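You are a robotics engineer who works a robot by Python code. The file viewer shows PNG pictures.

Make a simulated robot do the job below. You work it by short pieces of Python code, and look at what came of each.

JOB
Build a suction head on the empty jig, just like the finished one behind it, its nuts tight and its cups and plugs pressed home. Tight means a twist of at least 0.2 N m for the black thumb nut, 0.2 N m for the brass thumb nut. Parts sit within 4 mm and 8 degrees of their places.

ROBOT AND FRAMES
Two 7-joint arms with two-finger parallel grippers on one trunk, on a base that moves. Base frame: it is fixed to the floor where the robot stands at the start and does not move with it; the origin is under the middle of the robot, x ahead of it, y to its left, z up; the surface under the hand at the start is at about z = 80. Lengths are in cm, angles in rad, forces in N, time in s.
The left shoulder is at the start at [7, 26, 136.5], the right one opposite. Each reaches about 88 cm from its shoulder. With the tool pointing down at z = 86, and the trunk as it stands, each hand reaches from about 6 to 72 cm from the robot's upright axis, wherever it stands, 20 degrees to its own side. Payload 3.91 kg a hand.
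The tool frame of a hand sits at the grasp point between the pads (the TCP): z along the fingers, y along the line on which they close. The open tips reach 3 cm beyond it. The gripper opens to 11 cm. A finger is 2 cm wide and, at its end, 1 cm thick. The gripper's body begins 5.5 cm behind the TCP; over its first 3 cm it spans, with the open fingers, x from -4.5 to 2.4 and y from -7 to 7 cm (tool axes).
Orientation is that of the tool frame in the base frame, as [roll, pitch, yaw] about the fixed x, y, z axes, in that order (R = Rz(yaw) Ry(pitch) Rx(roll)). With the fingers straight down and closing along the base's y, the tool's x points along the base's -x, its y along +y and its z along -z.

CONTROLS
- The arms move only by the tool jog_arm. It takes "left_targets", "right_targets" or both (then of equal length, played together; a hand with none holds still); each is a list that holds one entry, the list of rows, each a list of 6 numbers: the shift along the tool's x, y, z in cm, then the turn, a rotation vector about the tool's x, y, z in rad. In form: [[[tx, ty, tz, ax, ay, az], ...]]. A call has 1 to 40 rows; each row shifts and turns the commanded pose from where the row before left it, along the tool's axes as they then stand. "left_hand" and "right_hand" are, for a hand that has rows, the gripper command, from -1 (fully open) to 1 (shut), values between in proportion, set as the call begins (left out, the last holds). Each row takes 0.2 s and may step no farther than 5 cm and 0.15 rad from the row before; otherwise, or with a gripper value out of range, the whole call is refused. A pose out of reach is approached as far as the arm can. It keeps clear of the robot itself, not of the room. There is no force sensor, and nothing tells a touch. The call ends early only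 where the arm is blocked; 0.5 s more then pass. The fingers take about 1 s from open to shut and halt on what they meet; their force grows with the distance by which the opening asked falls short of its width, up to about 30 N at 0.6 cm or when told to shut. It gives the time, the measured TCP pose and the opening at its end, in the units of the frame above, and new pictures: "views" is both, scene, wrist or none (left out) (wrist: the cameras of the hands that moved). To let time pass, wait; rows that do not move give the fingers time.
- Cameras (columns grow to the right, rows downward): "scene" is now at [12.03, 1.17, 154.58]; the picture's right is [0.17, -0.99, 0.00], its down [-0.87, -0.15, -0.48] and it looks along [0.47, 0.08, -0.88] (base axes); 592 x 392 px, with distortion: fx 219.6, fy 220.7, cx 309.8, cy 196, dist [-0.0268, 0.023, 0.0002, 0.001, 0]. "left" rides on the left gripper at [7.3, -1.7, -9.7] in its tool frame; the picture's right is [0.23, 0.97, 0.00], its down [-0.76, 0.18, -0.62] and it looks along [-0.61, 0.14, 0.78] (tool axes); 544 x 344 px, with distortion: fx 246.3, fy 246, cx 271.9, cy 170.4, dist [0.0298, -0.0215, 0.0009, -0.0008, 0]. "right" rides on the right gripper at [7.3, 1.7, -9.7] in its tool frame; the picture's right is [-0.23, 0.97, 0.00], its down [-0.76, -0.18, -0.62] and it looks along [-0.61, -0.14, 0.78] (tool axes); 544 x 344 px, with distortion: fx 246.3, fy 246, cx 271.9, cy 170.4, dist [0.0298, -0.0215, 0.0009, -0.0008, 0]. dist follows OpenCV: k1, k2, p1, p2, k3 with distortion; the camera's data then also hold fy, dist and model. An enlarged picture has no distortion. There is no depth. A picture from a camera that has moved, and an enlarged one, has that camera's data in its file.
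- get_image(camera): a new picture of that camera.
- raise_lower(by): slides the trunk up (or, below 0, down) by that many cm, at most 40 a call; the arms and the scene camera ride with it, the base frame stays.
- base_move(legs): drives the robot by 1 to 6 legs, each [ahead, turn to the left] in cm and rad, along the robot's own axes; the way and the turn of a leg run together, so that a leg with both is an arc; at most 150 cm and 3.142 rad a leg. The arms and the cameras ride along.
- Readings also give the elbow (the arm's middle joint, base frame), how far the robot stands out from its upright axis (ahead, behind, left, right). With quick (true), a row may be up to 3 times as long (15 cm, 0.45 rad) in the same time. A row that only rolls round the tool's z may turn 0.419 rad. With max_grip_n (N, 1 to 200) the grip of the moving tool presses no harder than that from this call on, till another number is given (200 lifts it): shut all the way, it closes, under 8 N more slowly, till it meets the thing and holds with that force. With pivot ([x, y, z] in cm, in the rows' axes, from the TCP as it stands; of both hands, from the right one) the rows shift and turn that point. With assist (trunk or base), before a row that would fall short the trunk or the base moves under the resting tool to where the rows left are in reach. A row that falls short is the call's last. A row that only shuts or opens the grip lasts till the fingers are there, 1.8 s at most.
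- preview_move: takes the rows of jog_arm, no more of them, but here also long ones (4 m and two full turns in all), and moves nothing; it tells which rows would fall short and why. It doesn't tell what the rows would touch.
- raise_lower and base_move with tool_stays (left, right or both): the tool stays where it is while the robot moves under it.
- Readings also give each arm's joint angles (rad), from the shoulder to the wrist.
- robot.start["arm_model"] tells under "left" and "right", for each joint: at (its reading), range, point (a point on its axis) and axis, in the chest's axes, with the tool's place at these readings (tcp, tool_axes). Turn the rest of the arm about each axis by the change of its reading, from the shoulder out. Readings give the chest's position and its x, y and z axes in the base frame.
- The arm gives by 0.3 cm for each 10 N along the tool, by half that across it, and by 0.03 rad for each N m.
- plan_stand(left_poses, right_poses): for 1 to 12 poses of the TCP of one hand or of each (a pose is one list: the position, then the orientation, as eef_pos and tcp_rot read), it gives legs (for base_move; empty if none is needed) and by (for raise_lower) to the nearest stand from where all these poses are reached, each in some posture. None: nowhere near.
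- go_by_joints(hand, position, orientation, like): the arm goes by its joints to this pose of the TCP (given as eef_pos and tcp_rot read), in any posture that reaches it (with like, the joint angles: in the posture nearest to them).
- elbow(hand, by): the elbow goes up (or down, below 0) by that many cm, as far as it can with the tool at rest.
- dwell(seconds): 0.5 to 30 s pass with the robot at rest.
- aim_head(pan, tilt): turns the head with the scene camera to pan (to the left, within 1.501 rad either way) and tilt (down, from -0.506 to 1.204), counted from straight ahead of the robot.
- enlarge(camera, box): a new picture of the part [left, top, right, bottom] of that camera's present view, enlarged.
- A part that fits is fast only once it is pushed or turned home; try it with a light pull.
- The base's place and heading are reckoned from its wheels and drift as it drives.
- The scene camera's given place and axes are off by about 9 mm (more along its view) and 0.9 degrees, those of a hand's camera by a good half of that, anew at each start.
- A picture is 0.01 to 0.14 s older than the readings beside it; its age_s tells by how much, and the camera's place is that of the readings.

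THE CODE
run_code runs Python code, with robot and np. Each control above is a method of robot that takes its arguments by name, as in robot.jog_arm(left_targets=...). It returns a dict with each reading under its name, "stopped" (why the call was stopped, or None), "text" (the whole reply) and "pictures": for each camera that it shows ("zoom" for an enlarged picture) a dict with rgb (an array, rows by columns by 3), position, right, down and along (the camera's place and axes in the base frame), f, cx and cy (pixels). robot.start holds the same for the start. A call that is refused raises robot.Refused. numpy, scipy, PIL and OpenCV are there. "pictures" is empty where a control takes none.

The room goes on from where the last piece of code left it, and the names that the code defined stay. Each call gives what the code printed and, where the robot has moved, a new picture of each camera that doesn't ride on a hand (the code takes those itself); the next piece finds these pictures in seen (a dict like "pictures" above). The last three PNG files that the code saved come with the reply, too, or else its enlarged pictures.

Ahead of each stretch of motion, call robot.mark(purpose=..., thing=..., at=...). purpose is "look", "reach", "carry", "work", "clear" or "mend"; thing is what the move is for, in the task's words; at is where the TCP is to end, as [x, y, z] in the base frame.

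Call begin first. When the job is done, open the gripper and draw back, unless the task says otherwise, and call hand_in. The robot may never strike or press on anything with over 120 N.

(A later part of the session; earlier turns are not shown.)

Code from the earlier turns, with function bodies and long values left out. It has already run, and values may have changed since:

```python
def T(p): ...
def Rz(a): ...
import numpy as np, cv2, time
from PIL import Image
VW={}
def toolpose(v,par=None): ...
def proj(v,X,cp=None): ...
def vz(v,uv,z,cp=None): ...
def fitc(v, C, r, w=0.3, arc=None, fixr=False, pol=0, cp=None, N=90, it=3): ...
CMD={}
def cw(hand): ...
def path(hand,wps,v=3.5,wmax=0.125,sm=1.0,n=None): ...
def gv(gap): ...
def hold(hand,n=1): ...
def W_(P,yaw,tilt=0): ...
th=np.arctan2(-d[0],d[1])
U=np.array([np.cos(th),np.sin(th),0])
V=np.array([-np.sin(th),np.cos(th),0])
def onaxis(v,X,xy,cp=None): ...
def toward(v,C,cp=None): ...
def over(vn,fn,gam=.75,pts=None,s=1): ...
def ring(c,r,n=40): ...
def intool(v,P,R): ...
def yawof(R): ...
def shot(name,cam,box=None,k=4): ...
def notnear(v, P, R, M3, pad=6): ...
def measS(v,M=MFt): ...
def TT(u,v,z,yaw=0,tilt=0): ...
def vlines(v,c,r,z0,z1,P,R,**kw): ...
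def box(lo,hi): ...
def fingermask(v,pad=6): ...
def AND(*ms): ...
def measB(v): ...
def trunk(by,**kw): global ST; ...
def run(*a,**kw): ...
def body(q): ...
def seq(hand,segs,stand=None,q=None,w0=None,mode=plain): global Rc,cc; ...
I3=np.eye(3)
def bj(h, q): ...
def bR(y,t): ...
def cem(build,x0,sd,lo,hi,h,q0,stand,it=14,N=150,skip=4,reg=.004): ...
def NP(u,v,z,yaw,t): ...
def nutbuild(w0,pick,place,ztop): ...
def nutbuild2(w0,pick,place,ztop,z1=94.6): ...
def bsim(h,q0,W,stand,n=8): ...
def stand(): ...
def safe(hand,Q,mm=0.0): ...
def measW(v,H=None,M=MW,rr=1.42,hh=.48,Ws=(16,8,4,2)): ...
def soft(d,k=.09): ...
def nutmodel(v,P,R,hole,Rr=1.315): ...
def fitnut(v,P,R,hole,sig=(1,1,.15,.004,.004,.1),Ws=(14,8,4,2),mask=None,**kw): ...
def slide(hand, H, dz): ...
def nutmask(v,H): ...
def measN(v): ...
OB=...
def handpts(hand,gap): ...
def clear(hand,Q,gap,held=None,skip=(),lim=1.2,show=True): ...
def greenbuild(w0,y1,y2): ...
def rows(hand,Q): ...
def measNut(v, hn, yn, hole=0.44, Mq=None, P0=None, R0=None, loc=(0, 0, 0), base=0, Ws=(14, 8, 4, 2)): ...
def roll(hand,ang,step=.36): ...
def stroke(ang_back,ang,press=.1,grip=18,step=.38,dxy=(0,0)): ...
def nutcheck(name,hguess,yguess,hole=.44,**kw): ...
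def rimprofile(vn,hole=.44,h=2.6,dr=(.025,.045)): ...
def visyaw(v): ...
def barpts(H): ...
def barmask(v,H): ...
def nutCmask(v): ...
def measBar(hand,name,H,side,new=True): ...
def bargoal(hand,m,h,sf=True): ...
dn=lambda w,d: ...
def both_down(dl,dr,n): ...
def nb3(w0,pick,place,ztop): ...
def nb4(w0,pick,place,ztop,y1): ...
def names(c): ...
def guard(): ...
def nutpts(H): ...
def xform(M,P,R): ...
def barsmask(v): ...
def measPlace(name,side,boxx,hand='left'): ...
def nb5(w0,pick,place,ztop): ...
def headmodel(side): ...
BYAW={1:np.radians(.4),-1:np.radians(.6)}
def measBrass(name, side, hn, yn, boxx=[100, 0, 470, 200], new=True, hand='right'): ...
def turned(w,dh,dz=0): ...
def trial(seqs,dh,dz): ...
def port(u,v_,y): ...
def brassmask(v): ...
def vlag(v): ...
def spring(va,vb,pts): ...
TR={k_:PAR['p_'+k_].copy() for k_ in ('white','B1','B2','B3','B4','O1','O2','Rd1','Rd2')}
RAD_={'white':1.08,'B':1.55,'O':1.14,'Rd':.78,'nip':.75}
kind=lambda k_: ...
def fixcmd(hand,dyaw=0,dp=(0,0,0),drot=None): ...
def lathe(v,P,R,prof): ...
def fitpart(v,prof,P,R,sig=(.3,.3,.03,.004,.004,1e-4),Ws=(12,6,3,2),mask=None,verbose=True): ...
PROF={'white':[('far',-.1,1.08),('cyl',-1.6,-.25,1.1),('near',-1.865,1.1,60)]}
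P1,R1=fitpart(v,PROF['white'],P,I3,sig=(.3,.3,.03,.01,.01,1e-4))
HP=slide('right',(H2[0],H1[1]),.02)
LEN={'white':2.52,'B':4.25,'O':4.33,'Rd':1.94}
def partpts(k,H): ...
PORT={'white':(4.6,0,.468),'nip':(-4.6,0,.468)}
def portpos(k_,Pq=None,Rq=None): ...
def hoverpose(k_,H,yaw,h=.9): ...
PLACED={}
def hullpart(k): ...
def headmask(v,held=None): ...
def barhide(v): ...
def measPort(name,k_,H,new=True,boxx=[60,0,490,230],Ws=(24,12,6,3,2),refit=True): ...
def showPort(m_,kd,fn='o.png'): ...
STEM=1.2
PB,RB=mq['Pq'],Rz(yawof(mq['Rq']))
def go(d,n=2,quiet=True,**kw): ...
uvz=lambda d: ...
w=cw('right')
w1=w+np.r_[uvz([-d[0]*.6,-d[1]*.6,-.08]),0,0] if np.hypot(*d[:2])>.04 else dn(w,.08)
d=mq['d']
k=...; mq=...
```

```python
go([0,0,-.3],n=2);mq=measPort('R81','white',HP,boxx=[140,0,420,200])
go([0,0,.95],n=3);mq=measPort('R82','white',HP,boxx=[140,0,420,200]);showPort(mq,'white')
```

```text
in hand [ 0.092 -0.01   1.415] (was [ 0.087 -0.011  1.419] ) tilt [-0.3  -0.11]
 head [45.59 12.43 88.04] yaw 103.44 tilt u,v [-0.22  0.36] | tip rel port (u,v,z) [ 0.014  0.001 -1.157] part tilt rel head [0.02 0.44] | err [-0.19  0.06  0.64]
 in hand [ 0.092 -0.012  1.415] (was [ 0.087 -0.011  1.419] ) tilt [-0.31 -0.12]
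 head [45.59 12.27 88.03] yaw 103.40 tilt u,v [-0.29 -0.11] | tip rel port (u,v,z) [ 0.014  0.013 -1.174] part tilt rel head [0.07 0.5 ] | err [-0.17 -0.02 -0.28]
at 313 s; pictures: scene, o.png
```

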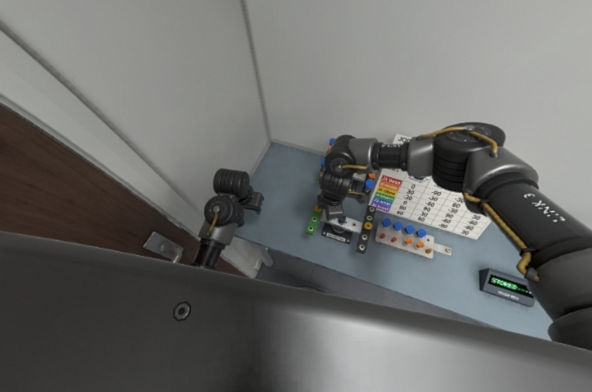

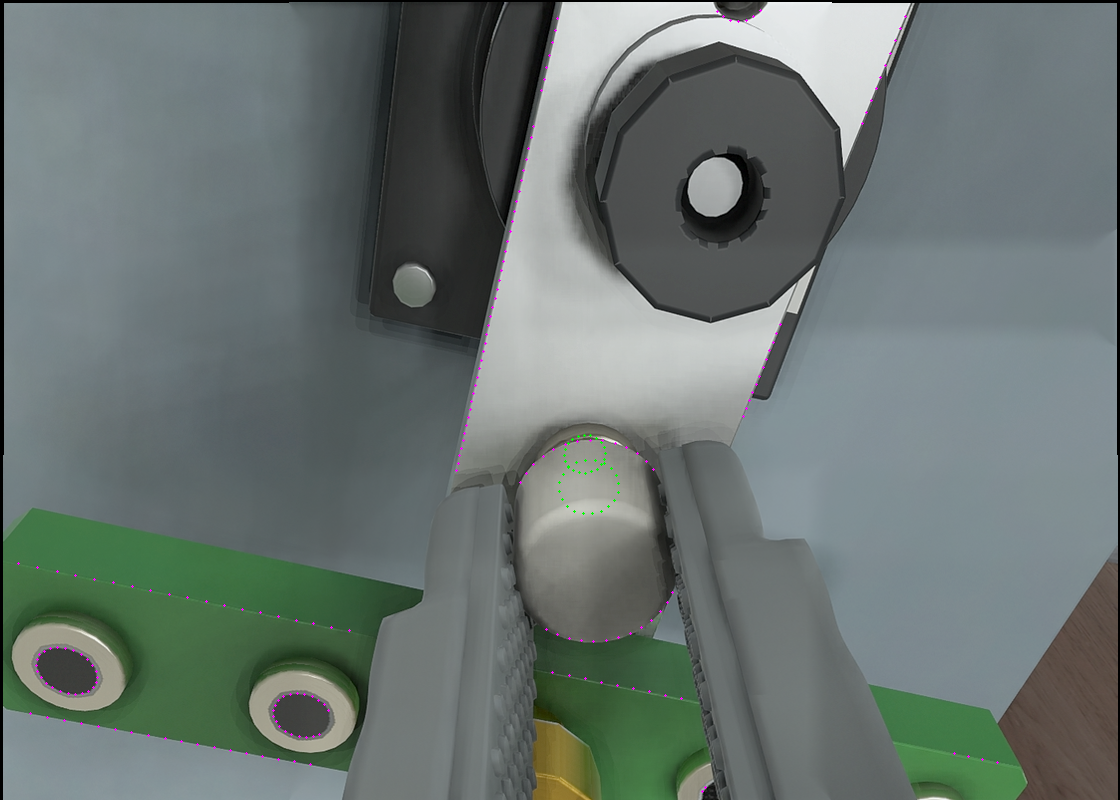

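```python
robot.mark(purpose='clear',thing='white silencer',at=list(cw('right')[:3]+[0,0,3]))
run(right=hold('right'),rg=gv(3.2),quiet=True);PLACED['white']=1;OB['pwhite']=('c',0,4.6,1.1,91.1);OB.pop('portL')
v=VW['R73'];hole,rh,q_=fitc(v,vz(v,(477,283),81.3),.5,w=.12,arc=[(toward(v,P1)-90,toward(v,P1)+90)],fixr=False);print('tray hole',hole,rh,hole-TR['white'])
Nx=TR['nip'].copy();Nx[:2]+=(hole-TR['white'])[:2]
for nm,px in (('top',(828,478)),): print(nm,onaxis(v,vz(v,px,84),Nx))
prof=[(81.3,.7),(81.45,.75),(82.5,.75),(82.7,.6),(83.9,.5),(84,.4)]
over('R73','o.png',pts=proj(v,np.vstack([ring([Nx[0],Nx[1],z],r,24) for z,r in prof])),s=1)
im=Image.open('o.png').crop((680,290,920,540)).resize((960,1000),Image.BICUBIC);im.save('o.png')
```

```text
tray hole [ 60.5201 -17.8181  81.3   ] 0.48128858597550184 [-0.0207 -0.0678 -2.5224]
top (np.float64(83.94381497245497), np.float64(0.045386951934281675))
at 314 s; pictures: scene, o.png
```

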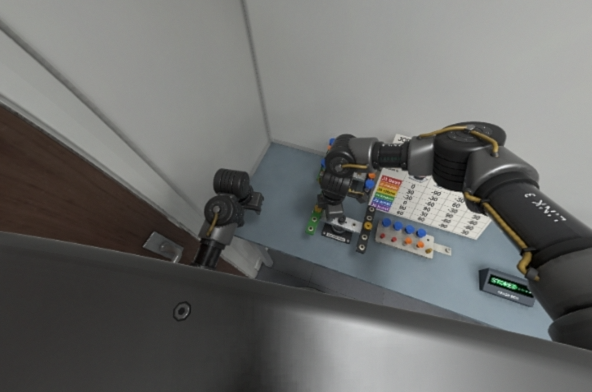

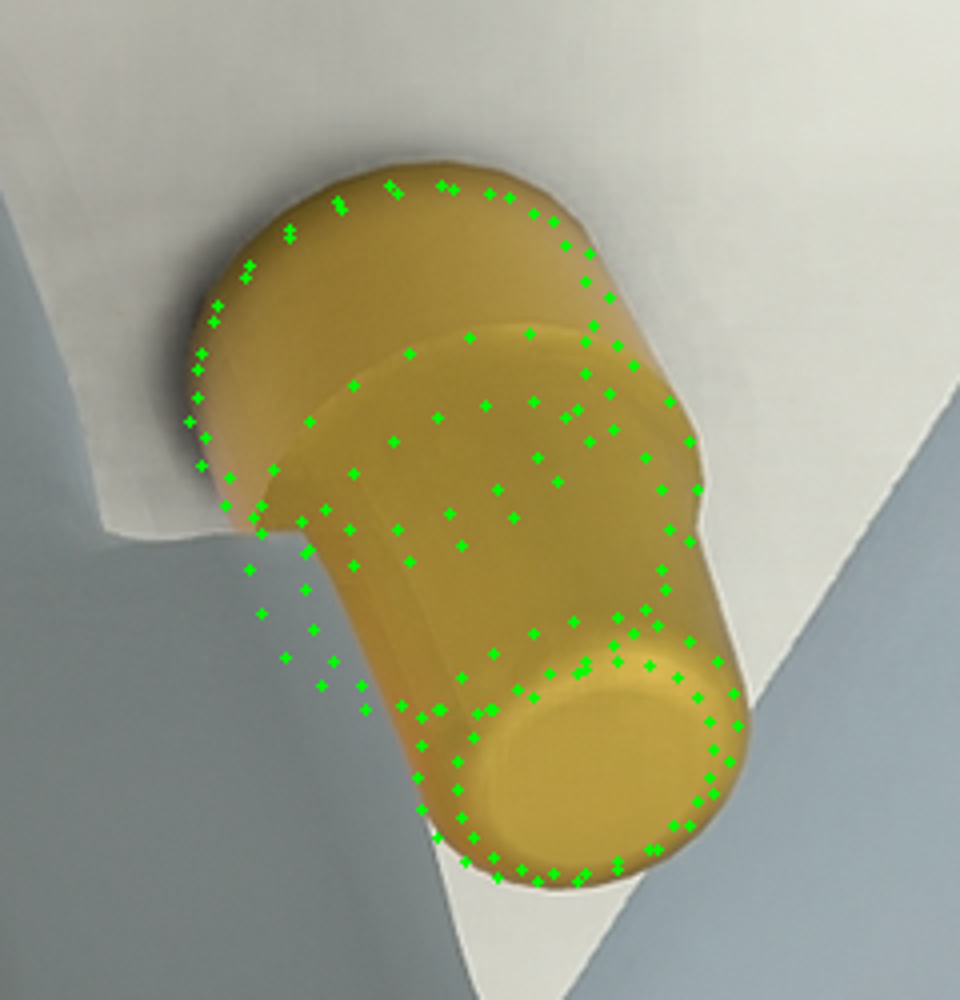

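```python
LEN['nip']=2.72;RAD_['nip']=.79;TR['nip'][2]=84.0
PROF['nip']=[('far',-.1,.52),('near',-2.68,.78,65),('cyl',-2.55,-1.6,.79)]
def table(Q): print(np.c_[np.array([T(q[:3]) for q in Q]),np.degrees(Q[:,3]-th)].round(1))
def lifted(w,dz,rest,**kw):
    # straight up first, then the smoothed path
    Q=path('right',[w+[0,0,dz,0,0]]+rest,**kw);return Q
wr=cw('right');gr=W_(np.r_[TR['nip'][:2],87.6],th+np.radians(118),0)
QR=lifted(wr,3.6,[TT(1.5,-11,96.3,116),TT(1.7,-31,91.5,118),gr+[0,0,1.5,0,0],gr]);table(QR);c=clear('right',QR[1:],3.2,lim=1.6)
if safe('right',QR) and c>.3:
    robot.mark(purpose='reach',thing='brass nipple',at=list(TR['nip']+[0,0,.65]))
    run(right=QR,rg=gv(3.0));v=shot('R83','right',[190,50,390,210],k=5)
    P,R=fitpart(v,PROF['nip'],TR['nip'],I3,sig=(.3,.3,.03,.004,.004,1e-4));print(P-TR['nip'],intool(v,P,R)[0]);over('R83','o.png')
```

```text
[[  0.3   4.8  93.2 115. ]
 [  0.3   4.3  95.7 115. ]
 [  0.5   1.6  96.3 115.2]
 [  0.8  -1.9  96.3 115.4]
 [  1.   -5.3  96.3 115.6]
 [  1.3  -8.7  96.3 115.9]
 [  1.5 -12.1  96.  116.1]
 [  1.5 -15.4  95.2 116.4]
 [  1.6 -18.8  94.4 116.8]
 [  1.6 -22.1  93.6 117.1]
 [  1.6 -25.5  92.8 117.4]
 [  1.7 -28.8  92.  117.8]
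 [  1.7 -31.6  90.5 118. ]
 [  1.8 -32.8  88.1 118. ]
 [  1.8 -32.8  87.6 118. ]]
  near: [('green', 1.07, 'row 0', 'hand'), ('nutR', 1.4, 'row 5', 'hand'), ('nutL', 1.58, 'row 0', 'hand'), ('tO2', 1.21, 'row 12', 'hand'), ('tnip', 1.01, 'row 13', 'hand'), ('pwhite', 0.26, 'row 0', 'hand')]
  model: wall,body,j6,j5,j4,j7 [1.   0.36 1.6  0.18 0.55 1.76] end q [ 1.17  0.85 -2.07  1.62 -0.77 -0.3   0.37] elbow [ -6. -48. 131.]
preview {'right': 15} every row is in reach
at 314 s; pictures: scene
```

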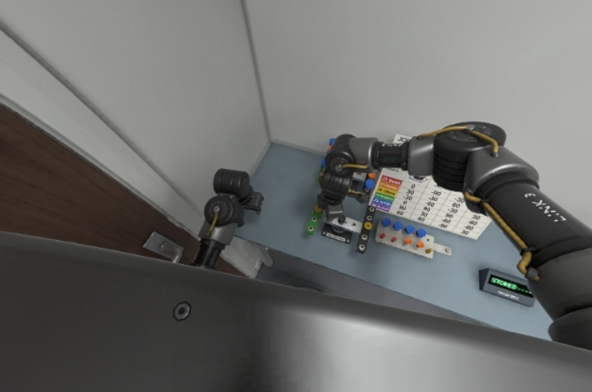

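```python
robot.mark(purpose='reach',thing='brass nipple',at=list(TR['nip']+[0,0,.65]))
run(right=QR);v=shot('R83','right',[190,50,390,210],k=5)
P,R=fitpart(v,PROF['nip'],TR['nip'],I3,sig=(.3,.3,.03,.004,.004,1e-4));print(P-TR['nip'],intool(v,P,R)[0]);over('R83','o.png')
```

```text
right P [ 56.24 -18.77  87.61] T [  1.96 -32.73  87.61] err [0.16 0.17 0.01] [0.002 0.001 0.007] gap 3.23 q [1.169, 0.852, -2.073, 1.616, -0.766, -0.291, 0.363] elbowT [ -5. -48. 131.]
t 317.0 chest [3.27, 0.38, 142.83] stopped: None
fit R83 P [ 56.07  -18.91   83.994] rpy [0.04 0.03 0.  ] sd [0.017 0.017 0.029 0.004 0.004 0.   ] 9:0.4/0.4 11:0.4/0.4 7:3.3/3.3 7:2.6/2.6
[-0.0081  0.0265 -0.0062] [-0.0448  0.2454  3.6211]
at 317 s; pictures: scene, o.png
```

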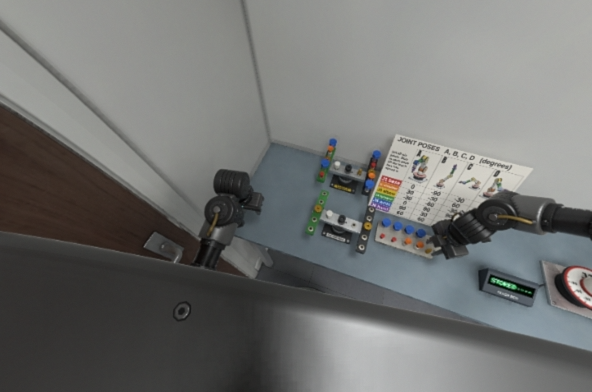

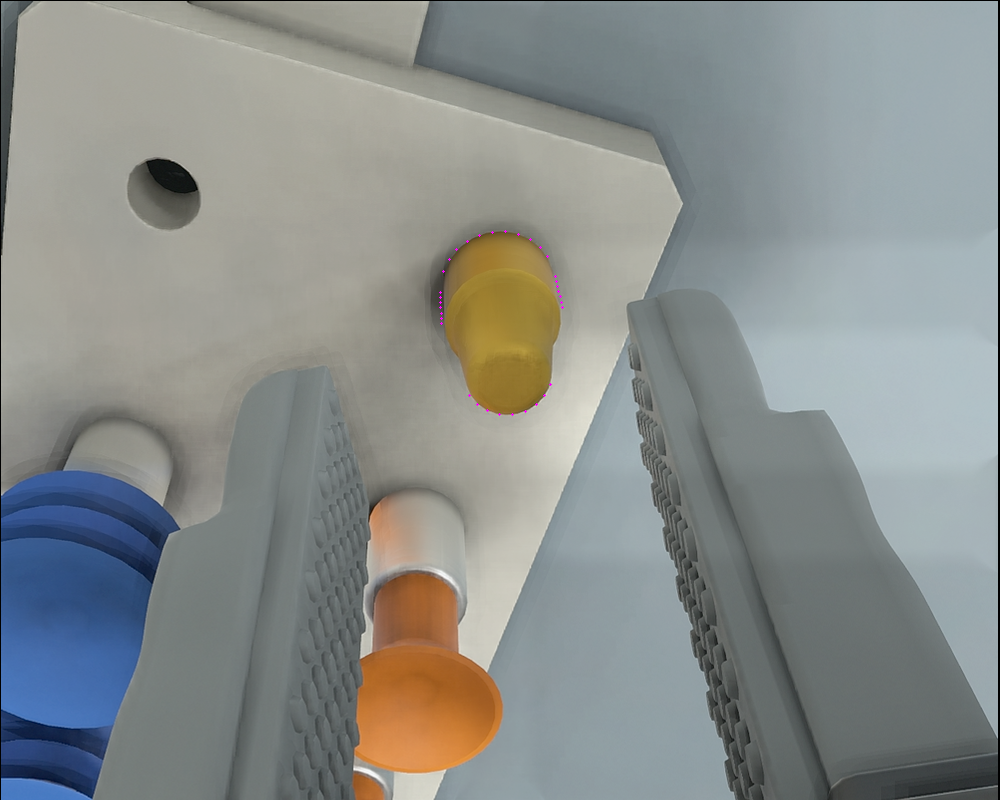

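```python
RAD_['nip']=.75;PROF['nip']=[('far',-.1,.52),('near',-2.75,.75,65),('cyl',-2.55,-1.6,.75)]
BX=[200,70,380,220]
def grasp(k_,P,v,ztool,name,gap=None):
    # from the hover (view v, part's top at P): down round the part, check, centre, close
    kd=kind(k_);Pt,Rt=toolpose(v);w=cw('right');d=P+[0,0,ztool]-Pt;d[:2]=soft(d,.04)[:2]
    Q=path('right',[w+np.r_[d[:2]*.8,d[2]*.45,0,0],w+np.r_[d,0,0]],v=1.3)
    run(right=Q,quiet=True,**({} if gap is None else dict(rg=gv(gap))))
    v=shot(name+'a','right',BX,k=5);P1,R1=fitpart(v,PROF[kd],P,I3,sig=(.3,.3,.03,.003,.003,1e-4));Ha=intool(v,P1,R1);print(' before closing',Ha[0]);return v,P1,Ha
def close(k_,v,P1,Ha,name,grip=200):
    kd=kind(k_);Pt,Rt=toolpose(v);w=cw('right')
    if abs(Ha[0][1])>.07: w[:3]+=Rt@[0,Ha[0][1]*.6,0];Q=np.array([w]*5)
    else: Q=hold('right')
    run(right=Q,rg=1,max_grip_n=grip,quiet=True)
    v=shot(name+'b','right',BX,k=5);P2,R2=fitpart(v,PROF[kd],P1,I3,sig=(.3,.3,.03,.01,.01,1e-4));Hb=intool(v,P2,R2);print(' held',Hb[0],np.degrees(Hb[1][:2,2]).round(2),'gap',v['gap']);return v,P2,Hb
v,P1,Ha=grasp('nip',P,VW['R83'],.7,'R84')
if abs(Ha[0][1])<.3:
    v,P2,Hb=close('nip',v,P1,Ha,'R84')
over(v['name'],'o.png')
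```

```text
fit R84a P [ 56.022 -18.975  84.002] rpy [-0.02 -0.01  0.  ] sd [0.014 0.016 0.029 0.003 0.003 0.   ] 9:-2.1/2.1 10:-0.1/0.2 7:-0.9/0.9 7:-0.5/0.5
 before closing [ 0.0092 -0.122   0.7965]
fit R84b P [ 55.948 -19.03   84.004] rpy [ 0.05 -0.15 -0.  ] sd [0.029 0.025 0.029 0.008 0.01  0.   ] 9:-2.8/2.9 10:-0.0/0.1 0:0.0/0.0 0:0.0/0.0
 held [ 0.0042 -0.016   0.7947] [-0.13  0.11] gap 1.36
at 320 s; pictures: scene, o.png
```

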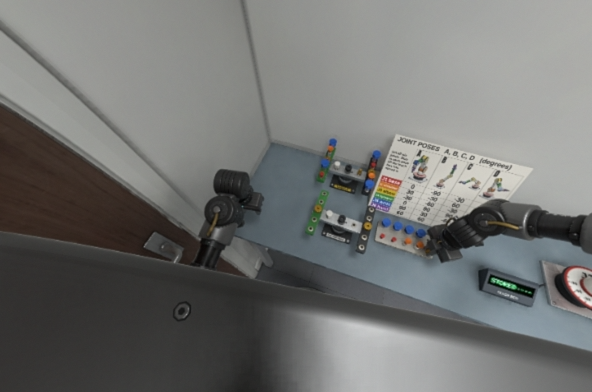

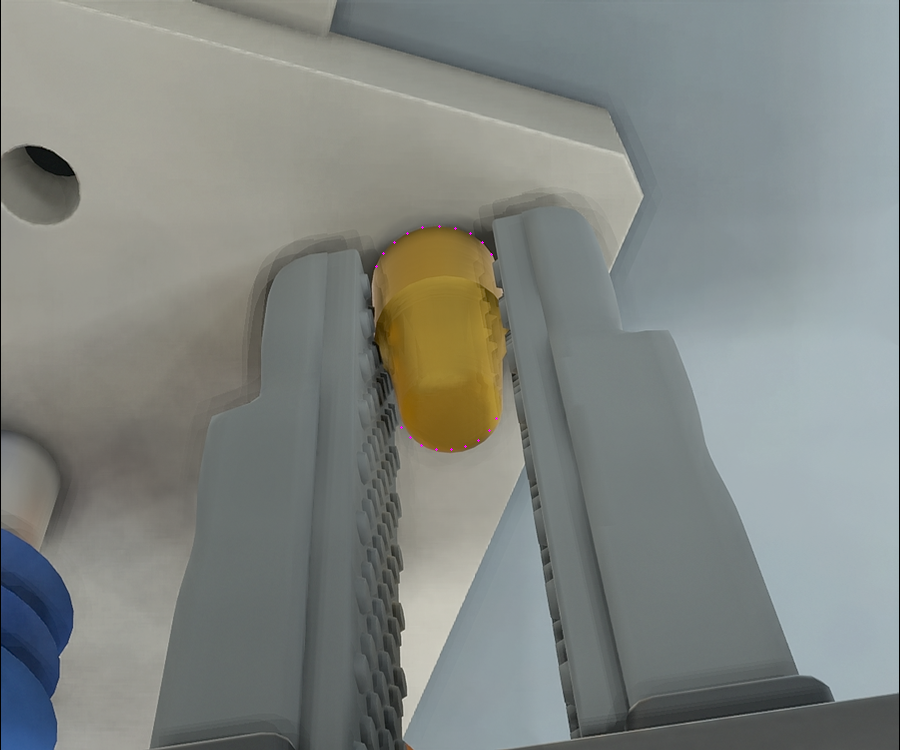

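```python
LEN['nip']=2.78;PROF['nip']=[('far',-.05,.52),('near',-2.75,.75,65),('cyl',-2.55,-1.6,.75)]
HP=(Hb[0],Ha[1]);OB.pop('tnip')
def carry(k_,H,yaw,via,name,lift=4,boxx=[100,0,460,230]):
    kd=kind(k_);wr=cw('right');gr=hoverpose(k_,H,yaw)
    Q=path('right',[wr+[0,0,lift,0,0]]+via+[gr+[0,0,1.3,0,0],gr]);Q=np.vstack([wr+[0,0,.4,0,0],wr+[0,0,1.6,0,0],Q[Q[:,2]>wr[2]+2.0] if False else Q[np.argmax(Q[:,2]>wr[2]+2.0):]])
    c=clear('right',Q,RAD_[kd]*2-.1,held=partpts(kd,H),lim=1.3,skip=('tray','portR','portL'))
    if not(safe('right',Q) and c>.35): table(Q);return None
    robot.mark(purpose='carry',thing=THING[kd],at=list(gr[:3]-[0,0,2.1]))
    run(right=Q,quiet=True);m_=measPort(name,k_,H,boxx=boxx);showPort(m_,kd);return m_
THING={'nip':'brass nipple','B':'blue cup','O':'orange cup','Rd':'red plug','white':'white silencer'}
mq=carry('nip',HP,112,[TT(3.2,-14,95.8,115),TT(2.8,-6.5,96.0,113)],'R85')
```

```text
near: [('blackbar', 0.99, 'row 11', 'held'), ('nutR', 0.97, 'row 11', 'held'), ('tO1', 0.84, 'row 5', 'held'), ('tO2', 0.0, 'row 4', 'held')]
  model: wall,body,j6,j5,j4,j7 [1.   0.61 1.6  0.2  0.6  1.74] end q [ 1.25  0.24 -1.92  1.67 -1.17 -0.35  1.17] elbow [  2. -26. 130.]
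preview {'right': 14} every row is in reach
[[  1.6 -32.9  85.1 118. ]
 [  1.6 -32.9  86.3 118. ]
 [  1.6 -32.7  87.8 118. ]
 [  1.8 -30.4  89.6 117.6]
 [  2.1 -27.3  90.8 117.1]
 [  2.4 -24.2  92.  116.6]
 [  2.6 -21.   93.2 116.1]
 [  2.9 -17.9  94.3 115.6]
 [  3.1 -14.7  95.5 115.1]
 [  3.1 -11.4  95.9 114.3]
 [  2.8  -8.1  95.9 113.4]
 [  1.3  -5.6  95.7 112.5]
 [ -0.3  -4.6  94.5 112. ]
 [ -0.4  -4.6  94.1 112. ]]
at 320 s; pictures: scene
```

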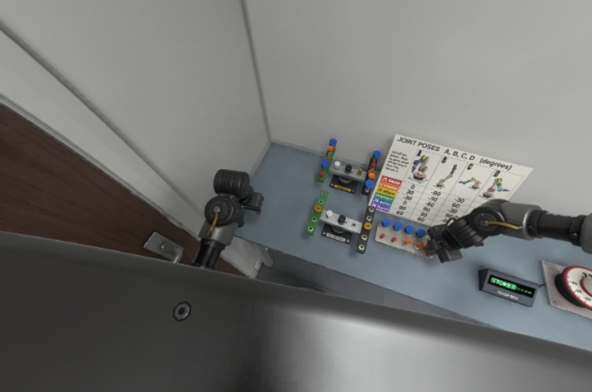

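```python
def carry(k_,H,yaw,via,name,lift=4,boxx=[100,0,460,230],go_=True):
    kd=kind(k_);wr=cw('right');gr=hoverpose(k_,H,yaw)
    Q=path('right',[wr+[0,0,lift,0,0]]+via+[gr+[0,0,1.5,0,0]]);Q=Q[np.argmax(Q[:,2]>wr[2]+2.2):]
    Q=np.vstack([wr+[0,0,.4,0,0],wr+[0,0,1.6,0,0],Q[:-1],gr+[0,0,1.1,0,0],gr+[0,0,.4,0,0],gr])
    c=clear('right',Q,RAD_[kd]*2-.1,held=partpts(kd,H),lim=1.3,skip=('tray','portR','portL'))
    if not(safe('right',Q) and c>.35 and go_): table(Q);return None
    robot.mark(purpose='carry',thing=THING[kd],at=list(gr[:3]-[0,0,2.1]))
    run(right=Q,quiet=True);m_=measPort(name,k_,H,boxx=boxx);showPort(m_,kd);return m_
mq=carry('nip',HP,112,[TT(3.2,-14,95.8,115),TT(2.8,-6.5,96.0,113)],'R85',lift=7)
```

```text
near: [('blackbar', 1.0, 'row 10', 'held'), ('nutR', 0.98, 'row 11', 'held')]
  model: wall,body,j6,j5,j4,j7 [1.   0.61 1.61 0.19 0.57 1.72] end q [ 1.25  0.24 -1.93  1.67 -1.17 -0.35  1.17] elbow [  2. -26. 130.]
preview {'right': 16} every row is in reach
 in hand [ 0.002 -0.009  0.795] (was [ 0.004 -0.016  0.795] ) tilt [-0.12  0.21]
 head [45.69 12.23 88.15] yaw 103.37 tilt u,v [-0.02 -0.17] | tip rel port (u,v,z) [-0.279  0.004  0.89 ] part tilt rel head [-0.38  0.22] | err [-0.07 -0.14  0.14]
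at 323 s; pictures: scene, o.png
```

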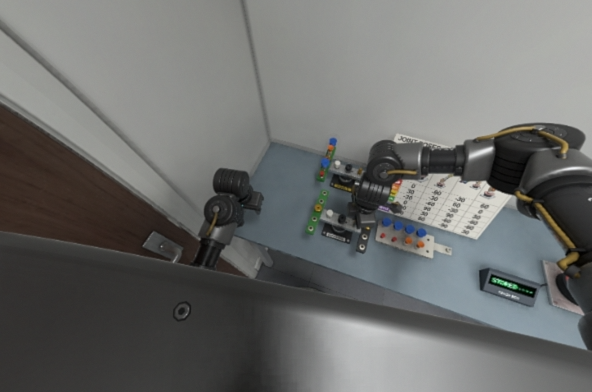

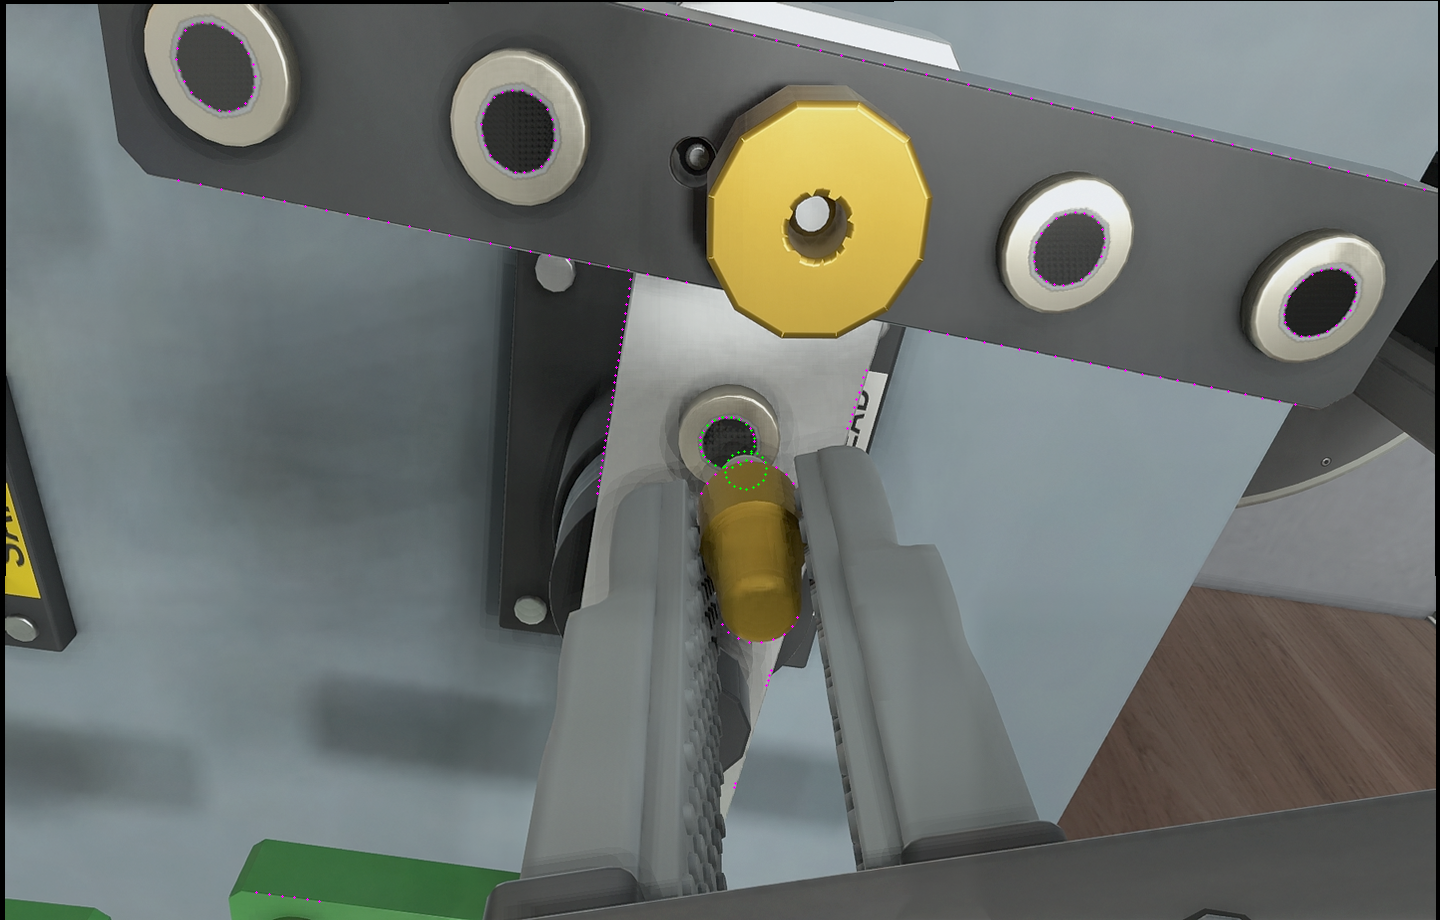

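```python
CNT=[86]
def nm(): CNT[0]+=1;return 'R%d'%CNT[0]
MB_=[120,0,440,200]
def feed(k_,H,m_):
    # from the hover: down to the mouth, then in
    global PB,RB
    PB,RB=m_['Pq'],Rz(yawof(m_['Rq']));d=m_['d'];s=soft([-d[0],-d[1],0],.05);w=cw('right');dz=d[2]-.22
    run(right=np.array([w+np.r_[uvz([s[0]*.7,s[1]*.7,-dz*.35]),0,0],w+np.r_[uvz([s[0],s[1],-dz*.75]),0,0],w+np.r_[uvz([s[0],s[1],-dz]),0,0]]),quiet=True)
    m_=measPort(nm(),k_,H,boxx=MB_);d=m_['d'];e=np.hypot(*d[:2]);gain=0 if e<.06 else (.4 if e<.2 else .65);w=cw('right');w1=w+np.r_[uvz([-d[0]*gain,-d[1]*gain,-.1]),0,0]
    robot.mark(purpose='work',thing=THING[kind(k_)],at=list(w1[:3]-[0,0,d[2]+1.1]))
    run(right=np.array([w1,dn(w1,(d[2]+.2)/2),dn(w1,d[2]+.22)]),quiet=True);m_=measPort(nm(),k_,H,boxx=MB_)
    for i in range(2):
        d=m_['d']
        if d[2]<-.22 or np.hypot(*d[:2])<.07: break
        go(uvz([-d[0],-d[1],0]),n=2);m_=measPort(nm(),k_,H,boxx=MB_)
    return m_
def press(k_,H,m_,over_=.3):
    d=m_['d'];go([0,0,-(d[2]+STEM+over_)],n=3);return measPort(nm(),k_,H,boxx=MB_)
def tug(k_,H,m_,up):
    go([0,0,up],n=2);return measPort(nm(),k_,H,boxx=MB_)
mq=feed('nip',HP,mq)
if mq['d'][2]<-.2:
    mq=press('nip',HP,mq)
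    if mq['d'][2]<-1.05: mq=tug('nip',HP,mq,.55)
showPort(mq,'nip')
```

```text
in hand [0.002 0.006 0.795] (was [ 0.004 -0.016  0.795] ) tilt [-0.07  0.2 ]
 head [45.75 12.31 88.09] yaw 103.35 tilt u,v [ 0.04 -0.24] | tip rel port (u,v,z) [-0.048  0.052  0.087] part tilt rel head [-0.4   0.27] | err [-0.05  0.02 -0.07]
 in hand [0.001 0.007 0.795] (was [ 0.004 -0.016  0.795] ) tilt [-0.06  0.2 ]
 head [45.75 12.33 88.05] yaw 103.38 tilt u,v [ 0.03 -0.14] | tip rel port (u,v,z) [-0.102 -0.064 -0.397] part tilt rel head [-0.39  0.14] | err [-0.03 -0.   -0.15]
 in hand [0.032 0.007 0.793] (was [ 0.004 -0.016  0.795] ) tilt [-0.35 -0.03]
 head [45.71 12.17 88.16] yaw 103.42 tilt u,v [ 0.18 -0.13] | tip rel port (u,v,z) [-0.067  0.018 -1.371] part tilt rel head [-0.23  0.36] | err [-0.04 -0.06  0.04]
 in hand [ 0.007 -0.012  0.795] (was [ 0.004 -0.016  0.795] ) tilt [-0.04  0.08]
 head [45.66 12.34 88.18] yaw 104.29 tilt u,v [ 0.2 -0.1] | tip rel port (u,v,z) [-0.069  0.036 -0.83 ] part tilt rel head [-0.46 -0.17] | err [-0.08  0.14  0.04]
at 327 s; pictures: scene, o.png
```

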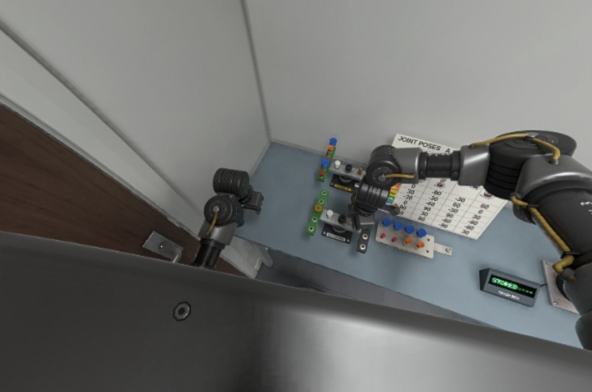

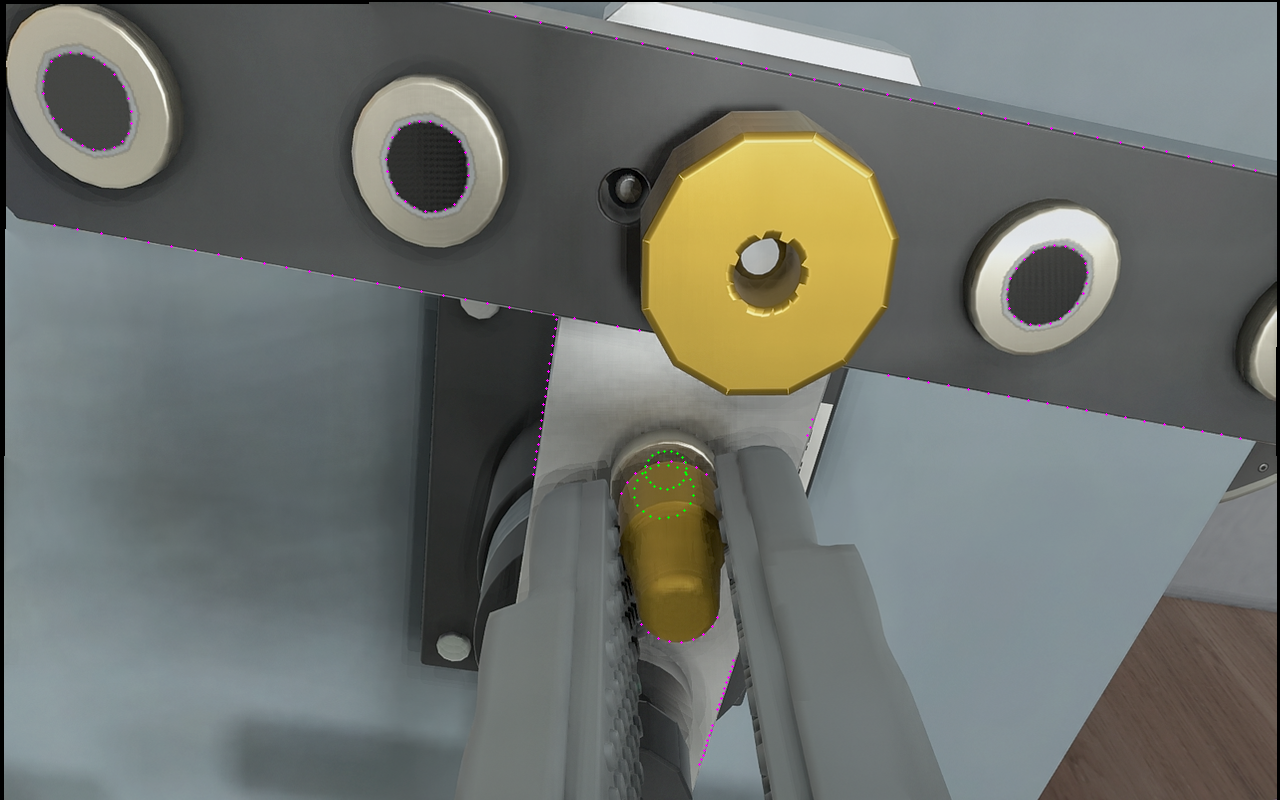

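```python
go([0,0,-.8],n=3);mq=measPort(nm(),'nip',HP,boxx=MB_)
go([0,0,-.2],n=1);mq=measPort(nm(),'nip',HP,boxx=MB_);showPort(mq,'nip','o2.png')
```

```text
in hand [ 0.01  -0.014  0.794] (was [ 0.004 -0.016  0.795] ) tilt [-0.19 -0.06]
 head [45.69 12.23 88.11] yaw 104.36 tilt u,v [ 0.07 -0.23] | tip rel port (u,v,z) [-0.068  0.041 -1.432] part tilt rel head [-0.22  0.37] | err [-0.18  0.05  0.2 ]
 in hand [ 0.01  -0.012  0.794] (was [ 0.004 -0.016  0.795] ) tilt [-0.19 -0.04]
 head [45.69 12.23 88.09] yaw 104.34 tilt u,v [ 0.07 -0.24] | tip rel port (u,v,z) [-0.068  0.042 -1.43 ] part tilt rel head [-0.23  0.36] | err [-0.18  0.05  0.39]
at 328 s; pictures: scene, o2.png
```

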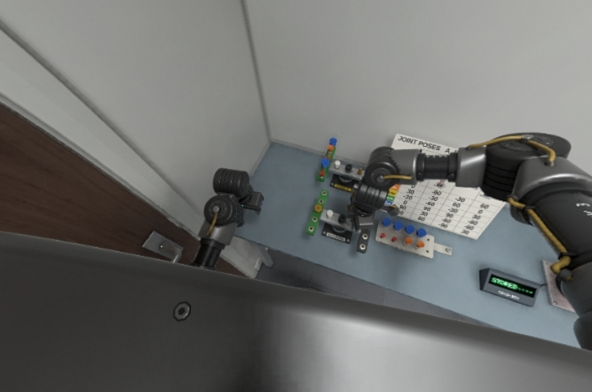

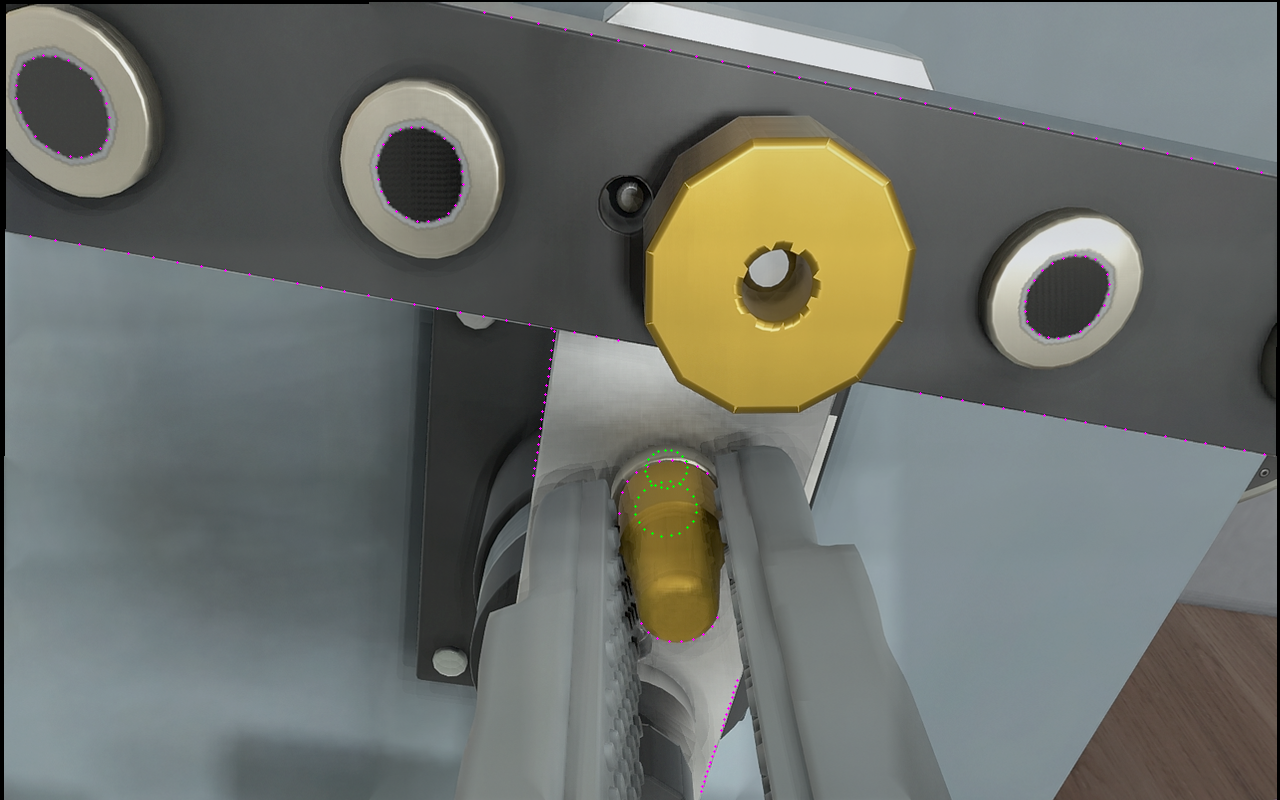

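```python
mq=tug('nip',HP,mq,.67);showPort(mq,'nip')
```

```text
in hand [ 0.007 -0.014  0.796] (was [ 0.004 -0.016  0.795] ) tilt [-0.01 -0.02]
 head [45.73 12.21 88.24] yaw 104.30 tilt u,v [ 0.14 -0.08] | tip rel port (u,v,z) [-0.063  0.044 -1.147] part tilt rel head [-0.27 -0.01] | err [ 0.04 -0.    0.16]
at 329 s; pictures: scene, o.png
```

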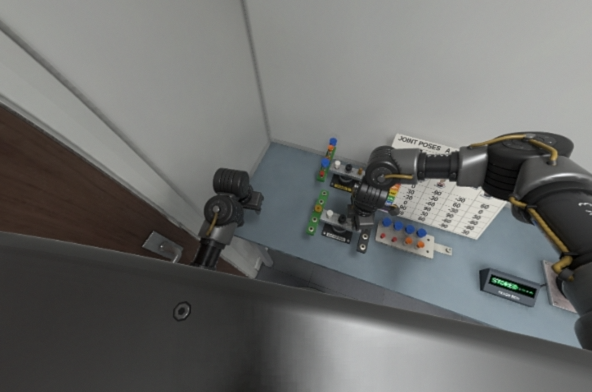

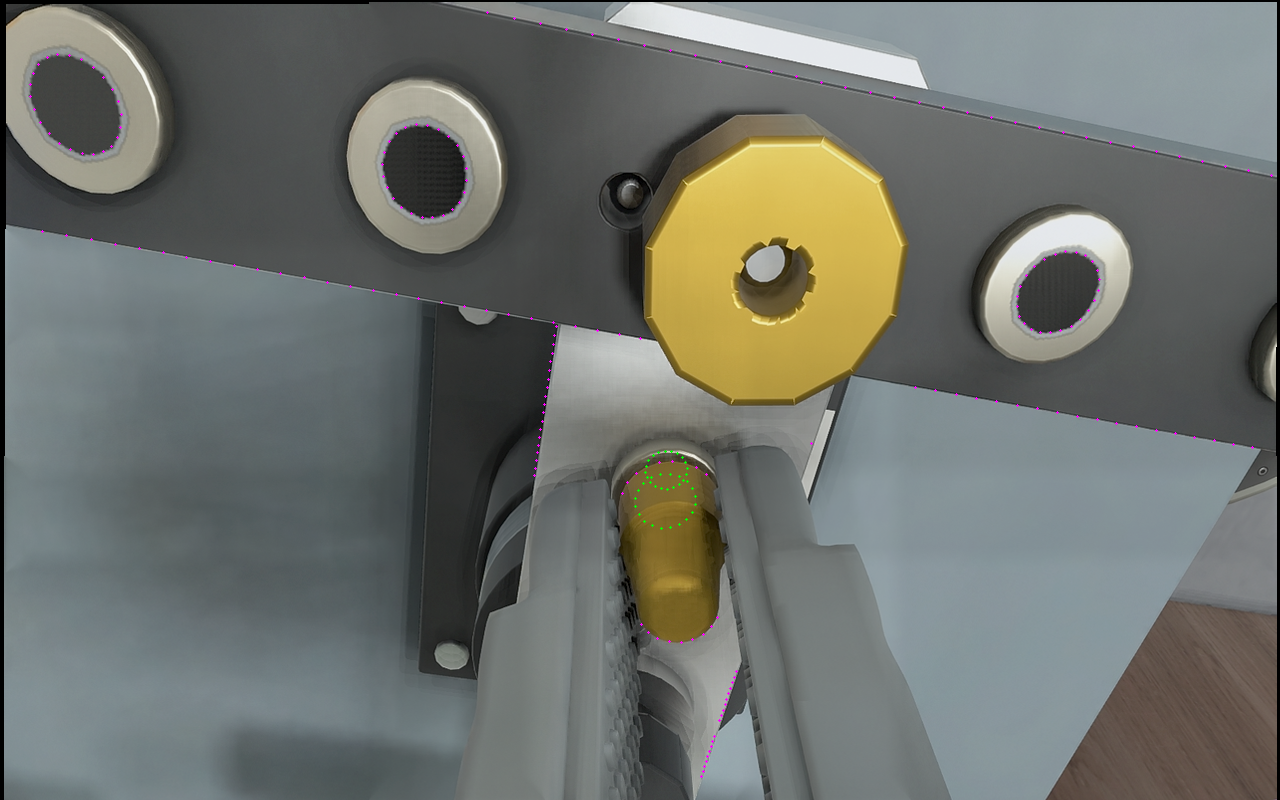

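```python
go([0,0,-.96],n=3);mq=measPort(nm(),'nip',HP,boxx=MB_);showPort(mq,'nip','o2.png')
mq=tug('nip',HP,mq,.92);showPort(mq,'nip')
```

```text
in hand [ 0.01  -0.013  0.795] (was [ 0.004 -0.016  0.795] ) tilt [-0.08 -0.03]
 head [45.73 12.22 88.11] yaw 104.35 tilt u,v [ 0.05 -0.33] | tip rel port (u,v,z) [-0.062  0.046 -1.427] part tilt rel head [-0.22  0.28] | err [-0.01  0.01  0.72]
 in hand [ 0.035 -0.01   0.793] (was [ 0.004 -0.016  0.795] ) tilt [-0.34 -0.13]
 head [45.72 12.23 88.13] yaw 104.32 tilt u,v [ 0.1  -0.04] | tip rel port (u,v,z) [-0.047  0.028 -1.398] part tilt rel head [-0.26  0.57] | err [-0.02  0.07 -0.23]
at 330 s; pictures: scene, o2.png, o.png
```

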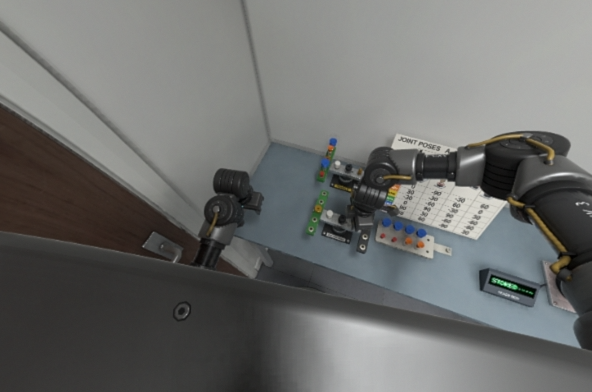

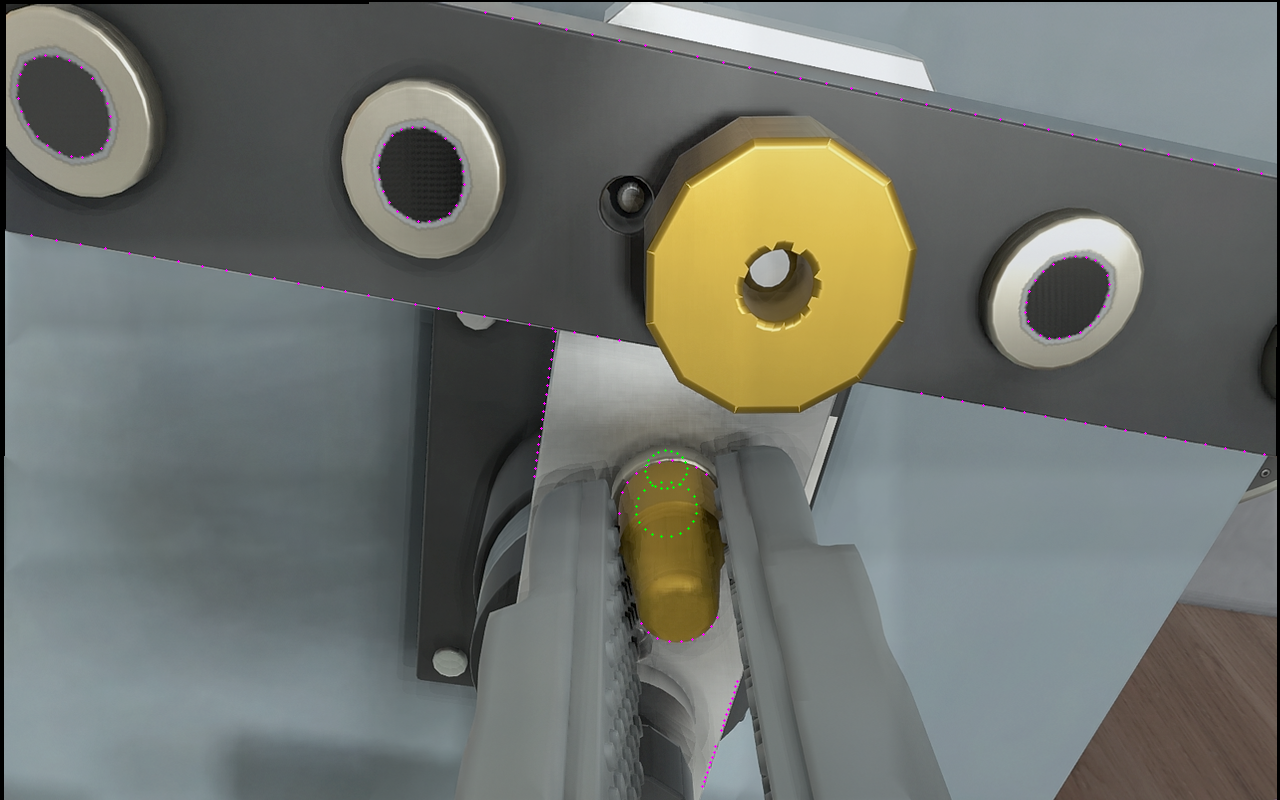

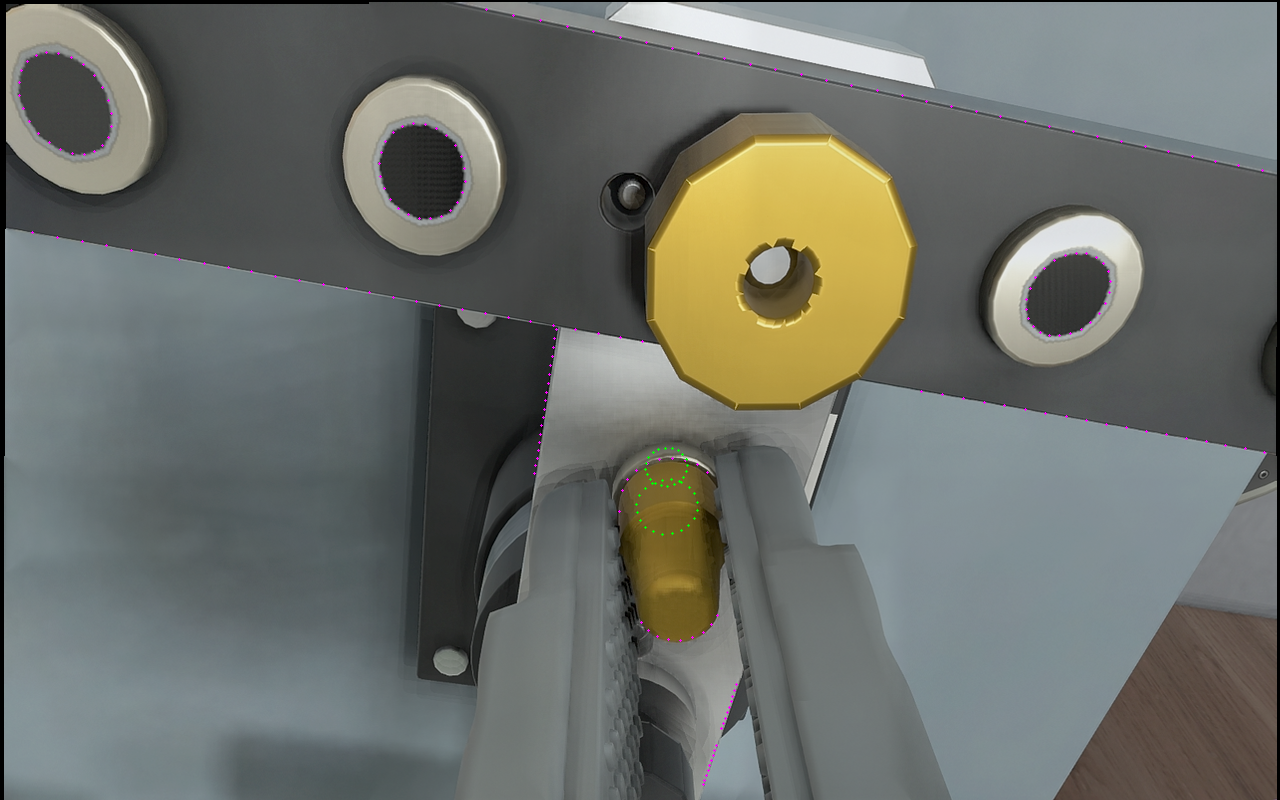

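```python
def release(k_,m_,gap):
    global PB,RB
    kd=kind(k_);robot.mark(purpose='clear',thing=THING[kd],at=list(cw('right')[:3]+[0,0,3]))
    run(right=hold('right'),rg=gv(gap),quiet=True);PLACED[k_]=1;PB,RB=m_['Pq']*[1,1,0]+[0,0,88.08],Rz(yawof(m_['Rq']));p=portpos(k_);OB['p'+k_]=('c',*T(p)[:2],RAD_[kd],p[2]+LEN[kd])
release('nip',mq,2.8);OB.pop('portR')
for k_,s,u in (('B2',1,7.2),('O1',1,3.6),('B1',1,-3.6),('Rd1',1,-7.2),('B3',-1,7.2),('Rd2',-1,3.6),('O2',-1,-3.6),('B4',-1,-7.2)): PORT[k_]=tuple(np.array([s*8.8,0,1.6])+Rz(-np.pi/2+BYAW[s])@[u,0,.468])
print({k_:T(portpos(k_)).round(1).tolist() for k_ in PORT})
PROF['B']=[('full',0,1.55)]
def reach(k_,yaw,via,lift,gap,hover=3.8,go_=True):
    kd=kind(k_);wr=cw('right');gr=W_(TR[k_]+[0,0,hover],th+np.radians(yaw),0)
    Q=path('right',[wr+[0,0,lift,0,0]]+via+[gr+[0,0,1.4,0,0]]);z1=wr[2]+min(lift-.9,2.4);Q=Q[np.argmax(Q[:,2]>z1):]
    Q=np.vstack([wr+[0,0,.6,0,0],wr+[0,0,min(lift-1,2.0),0,0],Q[:-1],gr+[0,0,.9,0,0],gr+[0,0,.2,0,0],gr])
    keep=CMD['right'];CMD['right']=dict(w=Q[1]);c=clear('right',Q[2:],gap,lim=1.2);CMD['right']=keep
    if not(safe('right',Q) and c>.2 and go_): table(Q);return None
    robot.mark(purpose='reach',thing=THING[kd],at=list(TR[k_]+[0,0,1]))
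    run(right=Q[:2] if False else Q,rg=gv(gap),quiet=True);v=shot(nm(),'right',[190,50,390,210],k=5)
    P,R=fitpart(v,PROF[kd],TR[k_],I3,sig=(.3,.3,.03,.002,.002,1e-4));print(' moved',(P-TR[k_]).round(2),'in tool',intool(v,P,R)[0].round(2));over(v['name'],'o.png');return v,P
rr=reach('B1',125,[TT(3.5,-11,95.4,120)],3.6,4.1)
```

```text
{'white': [0.1, 4.6, 88.5], 'nip': [-0.0, -4.6, 88.5], 'B1': [-3.4, 8.8, 90.1], 'O1': [3.8, 8.7, 90.1], 'B2': [7.4, 8.6, 90.1], 'Rd1': [-7.0, 8.9, 90.1], 'B3': [7.1, -8.9, 90.1], 'Rd2': [3.5, -8.9, 90.1], 'O2': [-3.7, -8.8, 90.1], 'B4': [-7.3, -8.8, 90.1]}
  near: [('blackbar', 0.68, 'row 3', 'hand'), ('nutR', 0.44, 'row 2', 'hand'), ('tB1', 0.92, 'row 7', 'hand')]
  model: wall,body,j6,j5,j4,j7 [1.   0.6  1.61 0.22 0.66 1.75] end q [ 1.24  0.45 -2.04  1.48 -0.93 -0.24  0.56] elbow [  1. -34. 130.]
preview {'right': 10} every row is in reach
fit R96 P [56.069 -1.62  85.52 ] rpy [-0.02 -0.02  0.  ] sd [0.01  0.015 0.028 0.002 0.002 0.   ] 59:0.8/0.8
 moved [-0.01 -0.09 -0.03] in tool [ 0.17 -0.13  3.82]
at 333 s; pictures: scene, o.png
```

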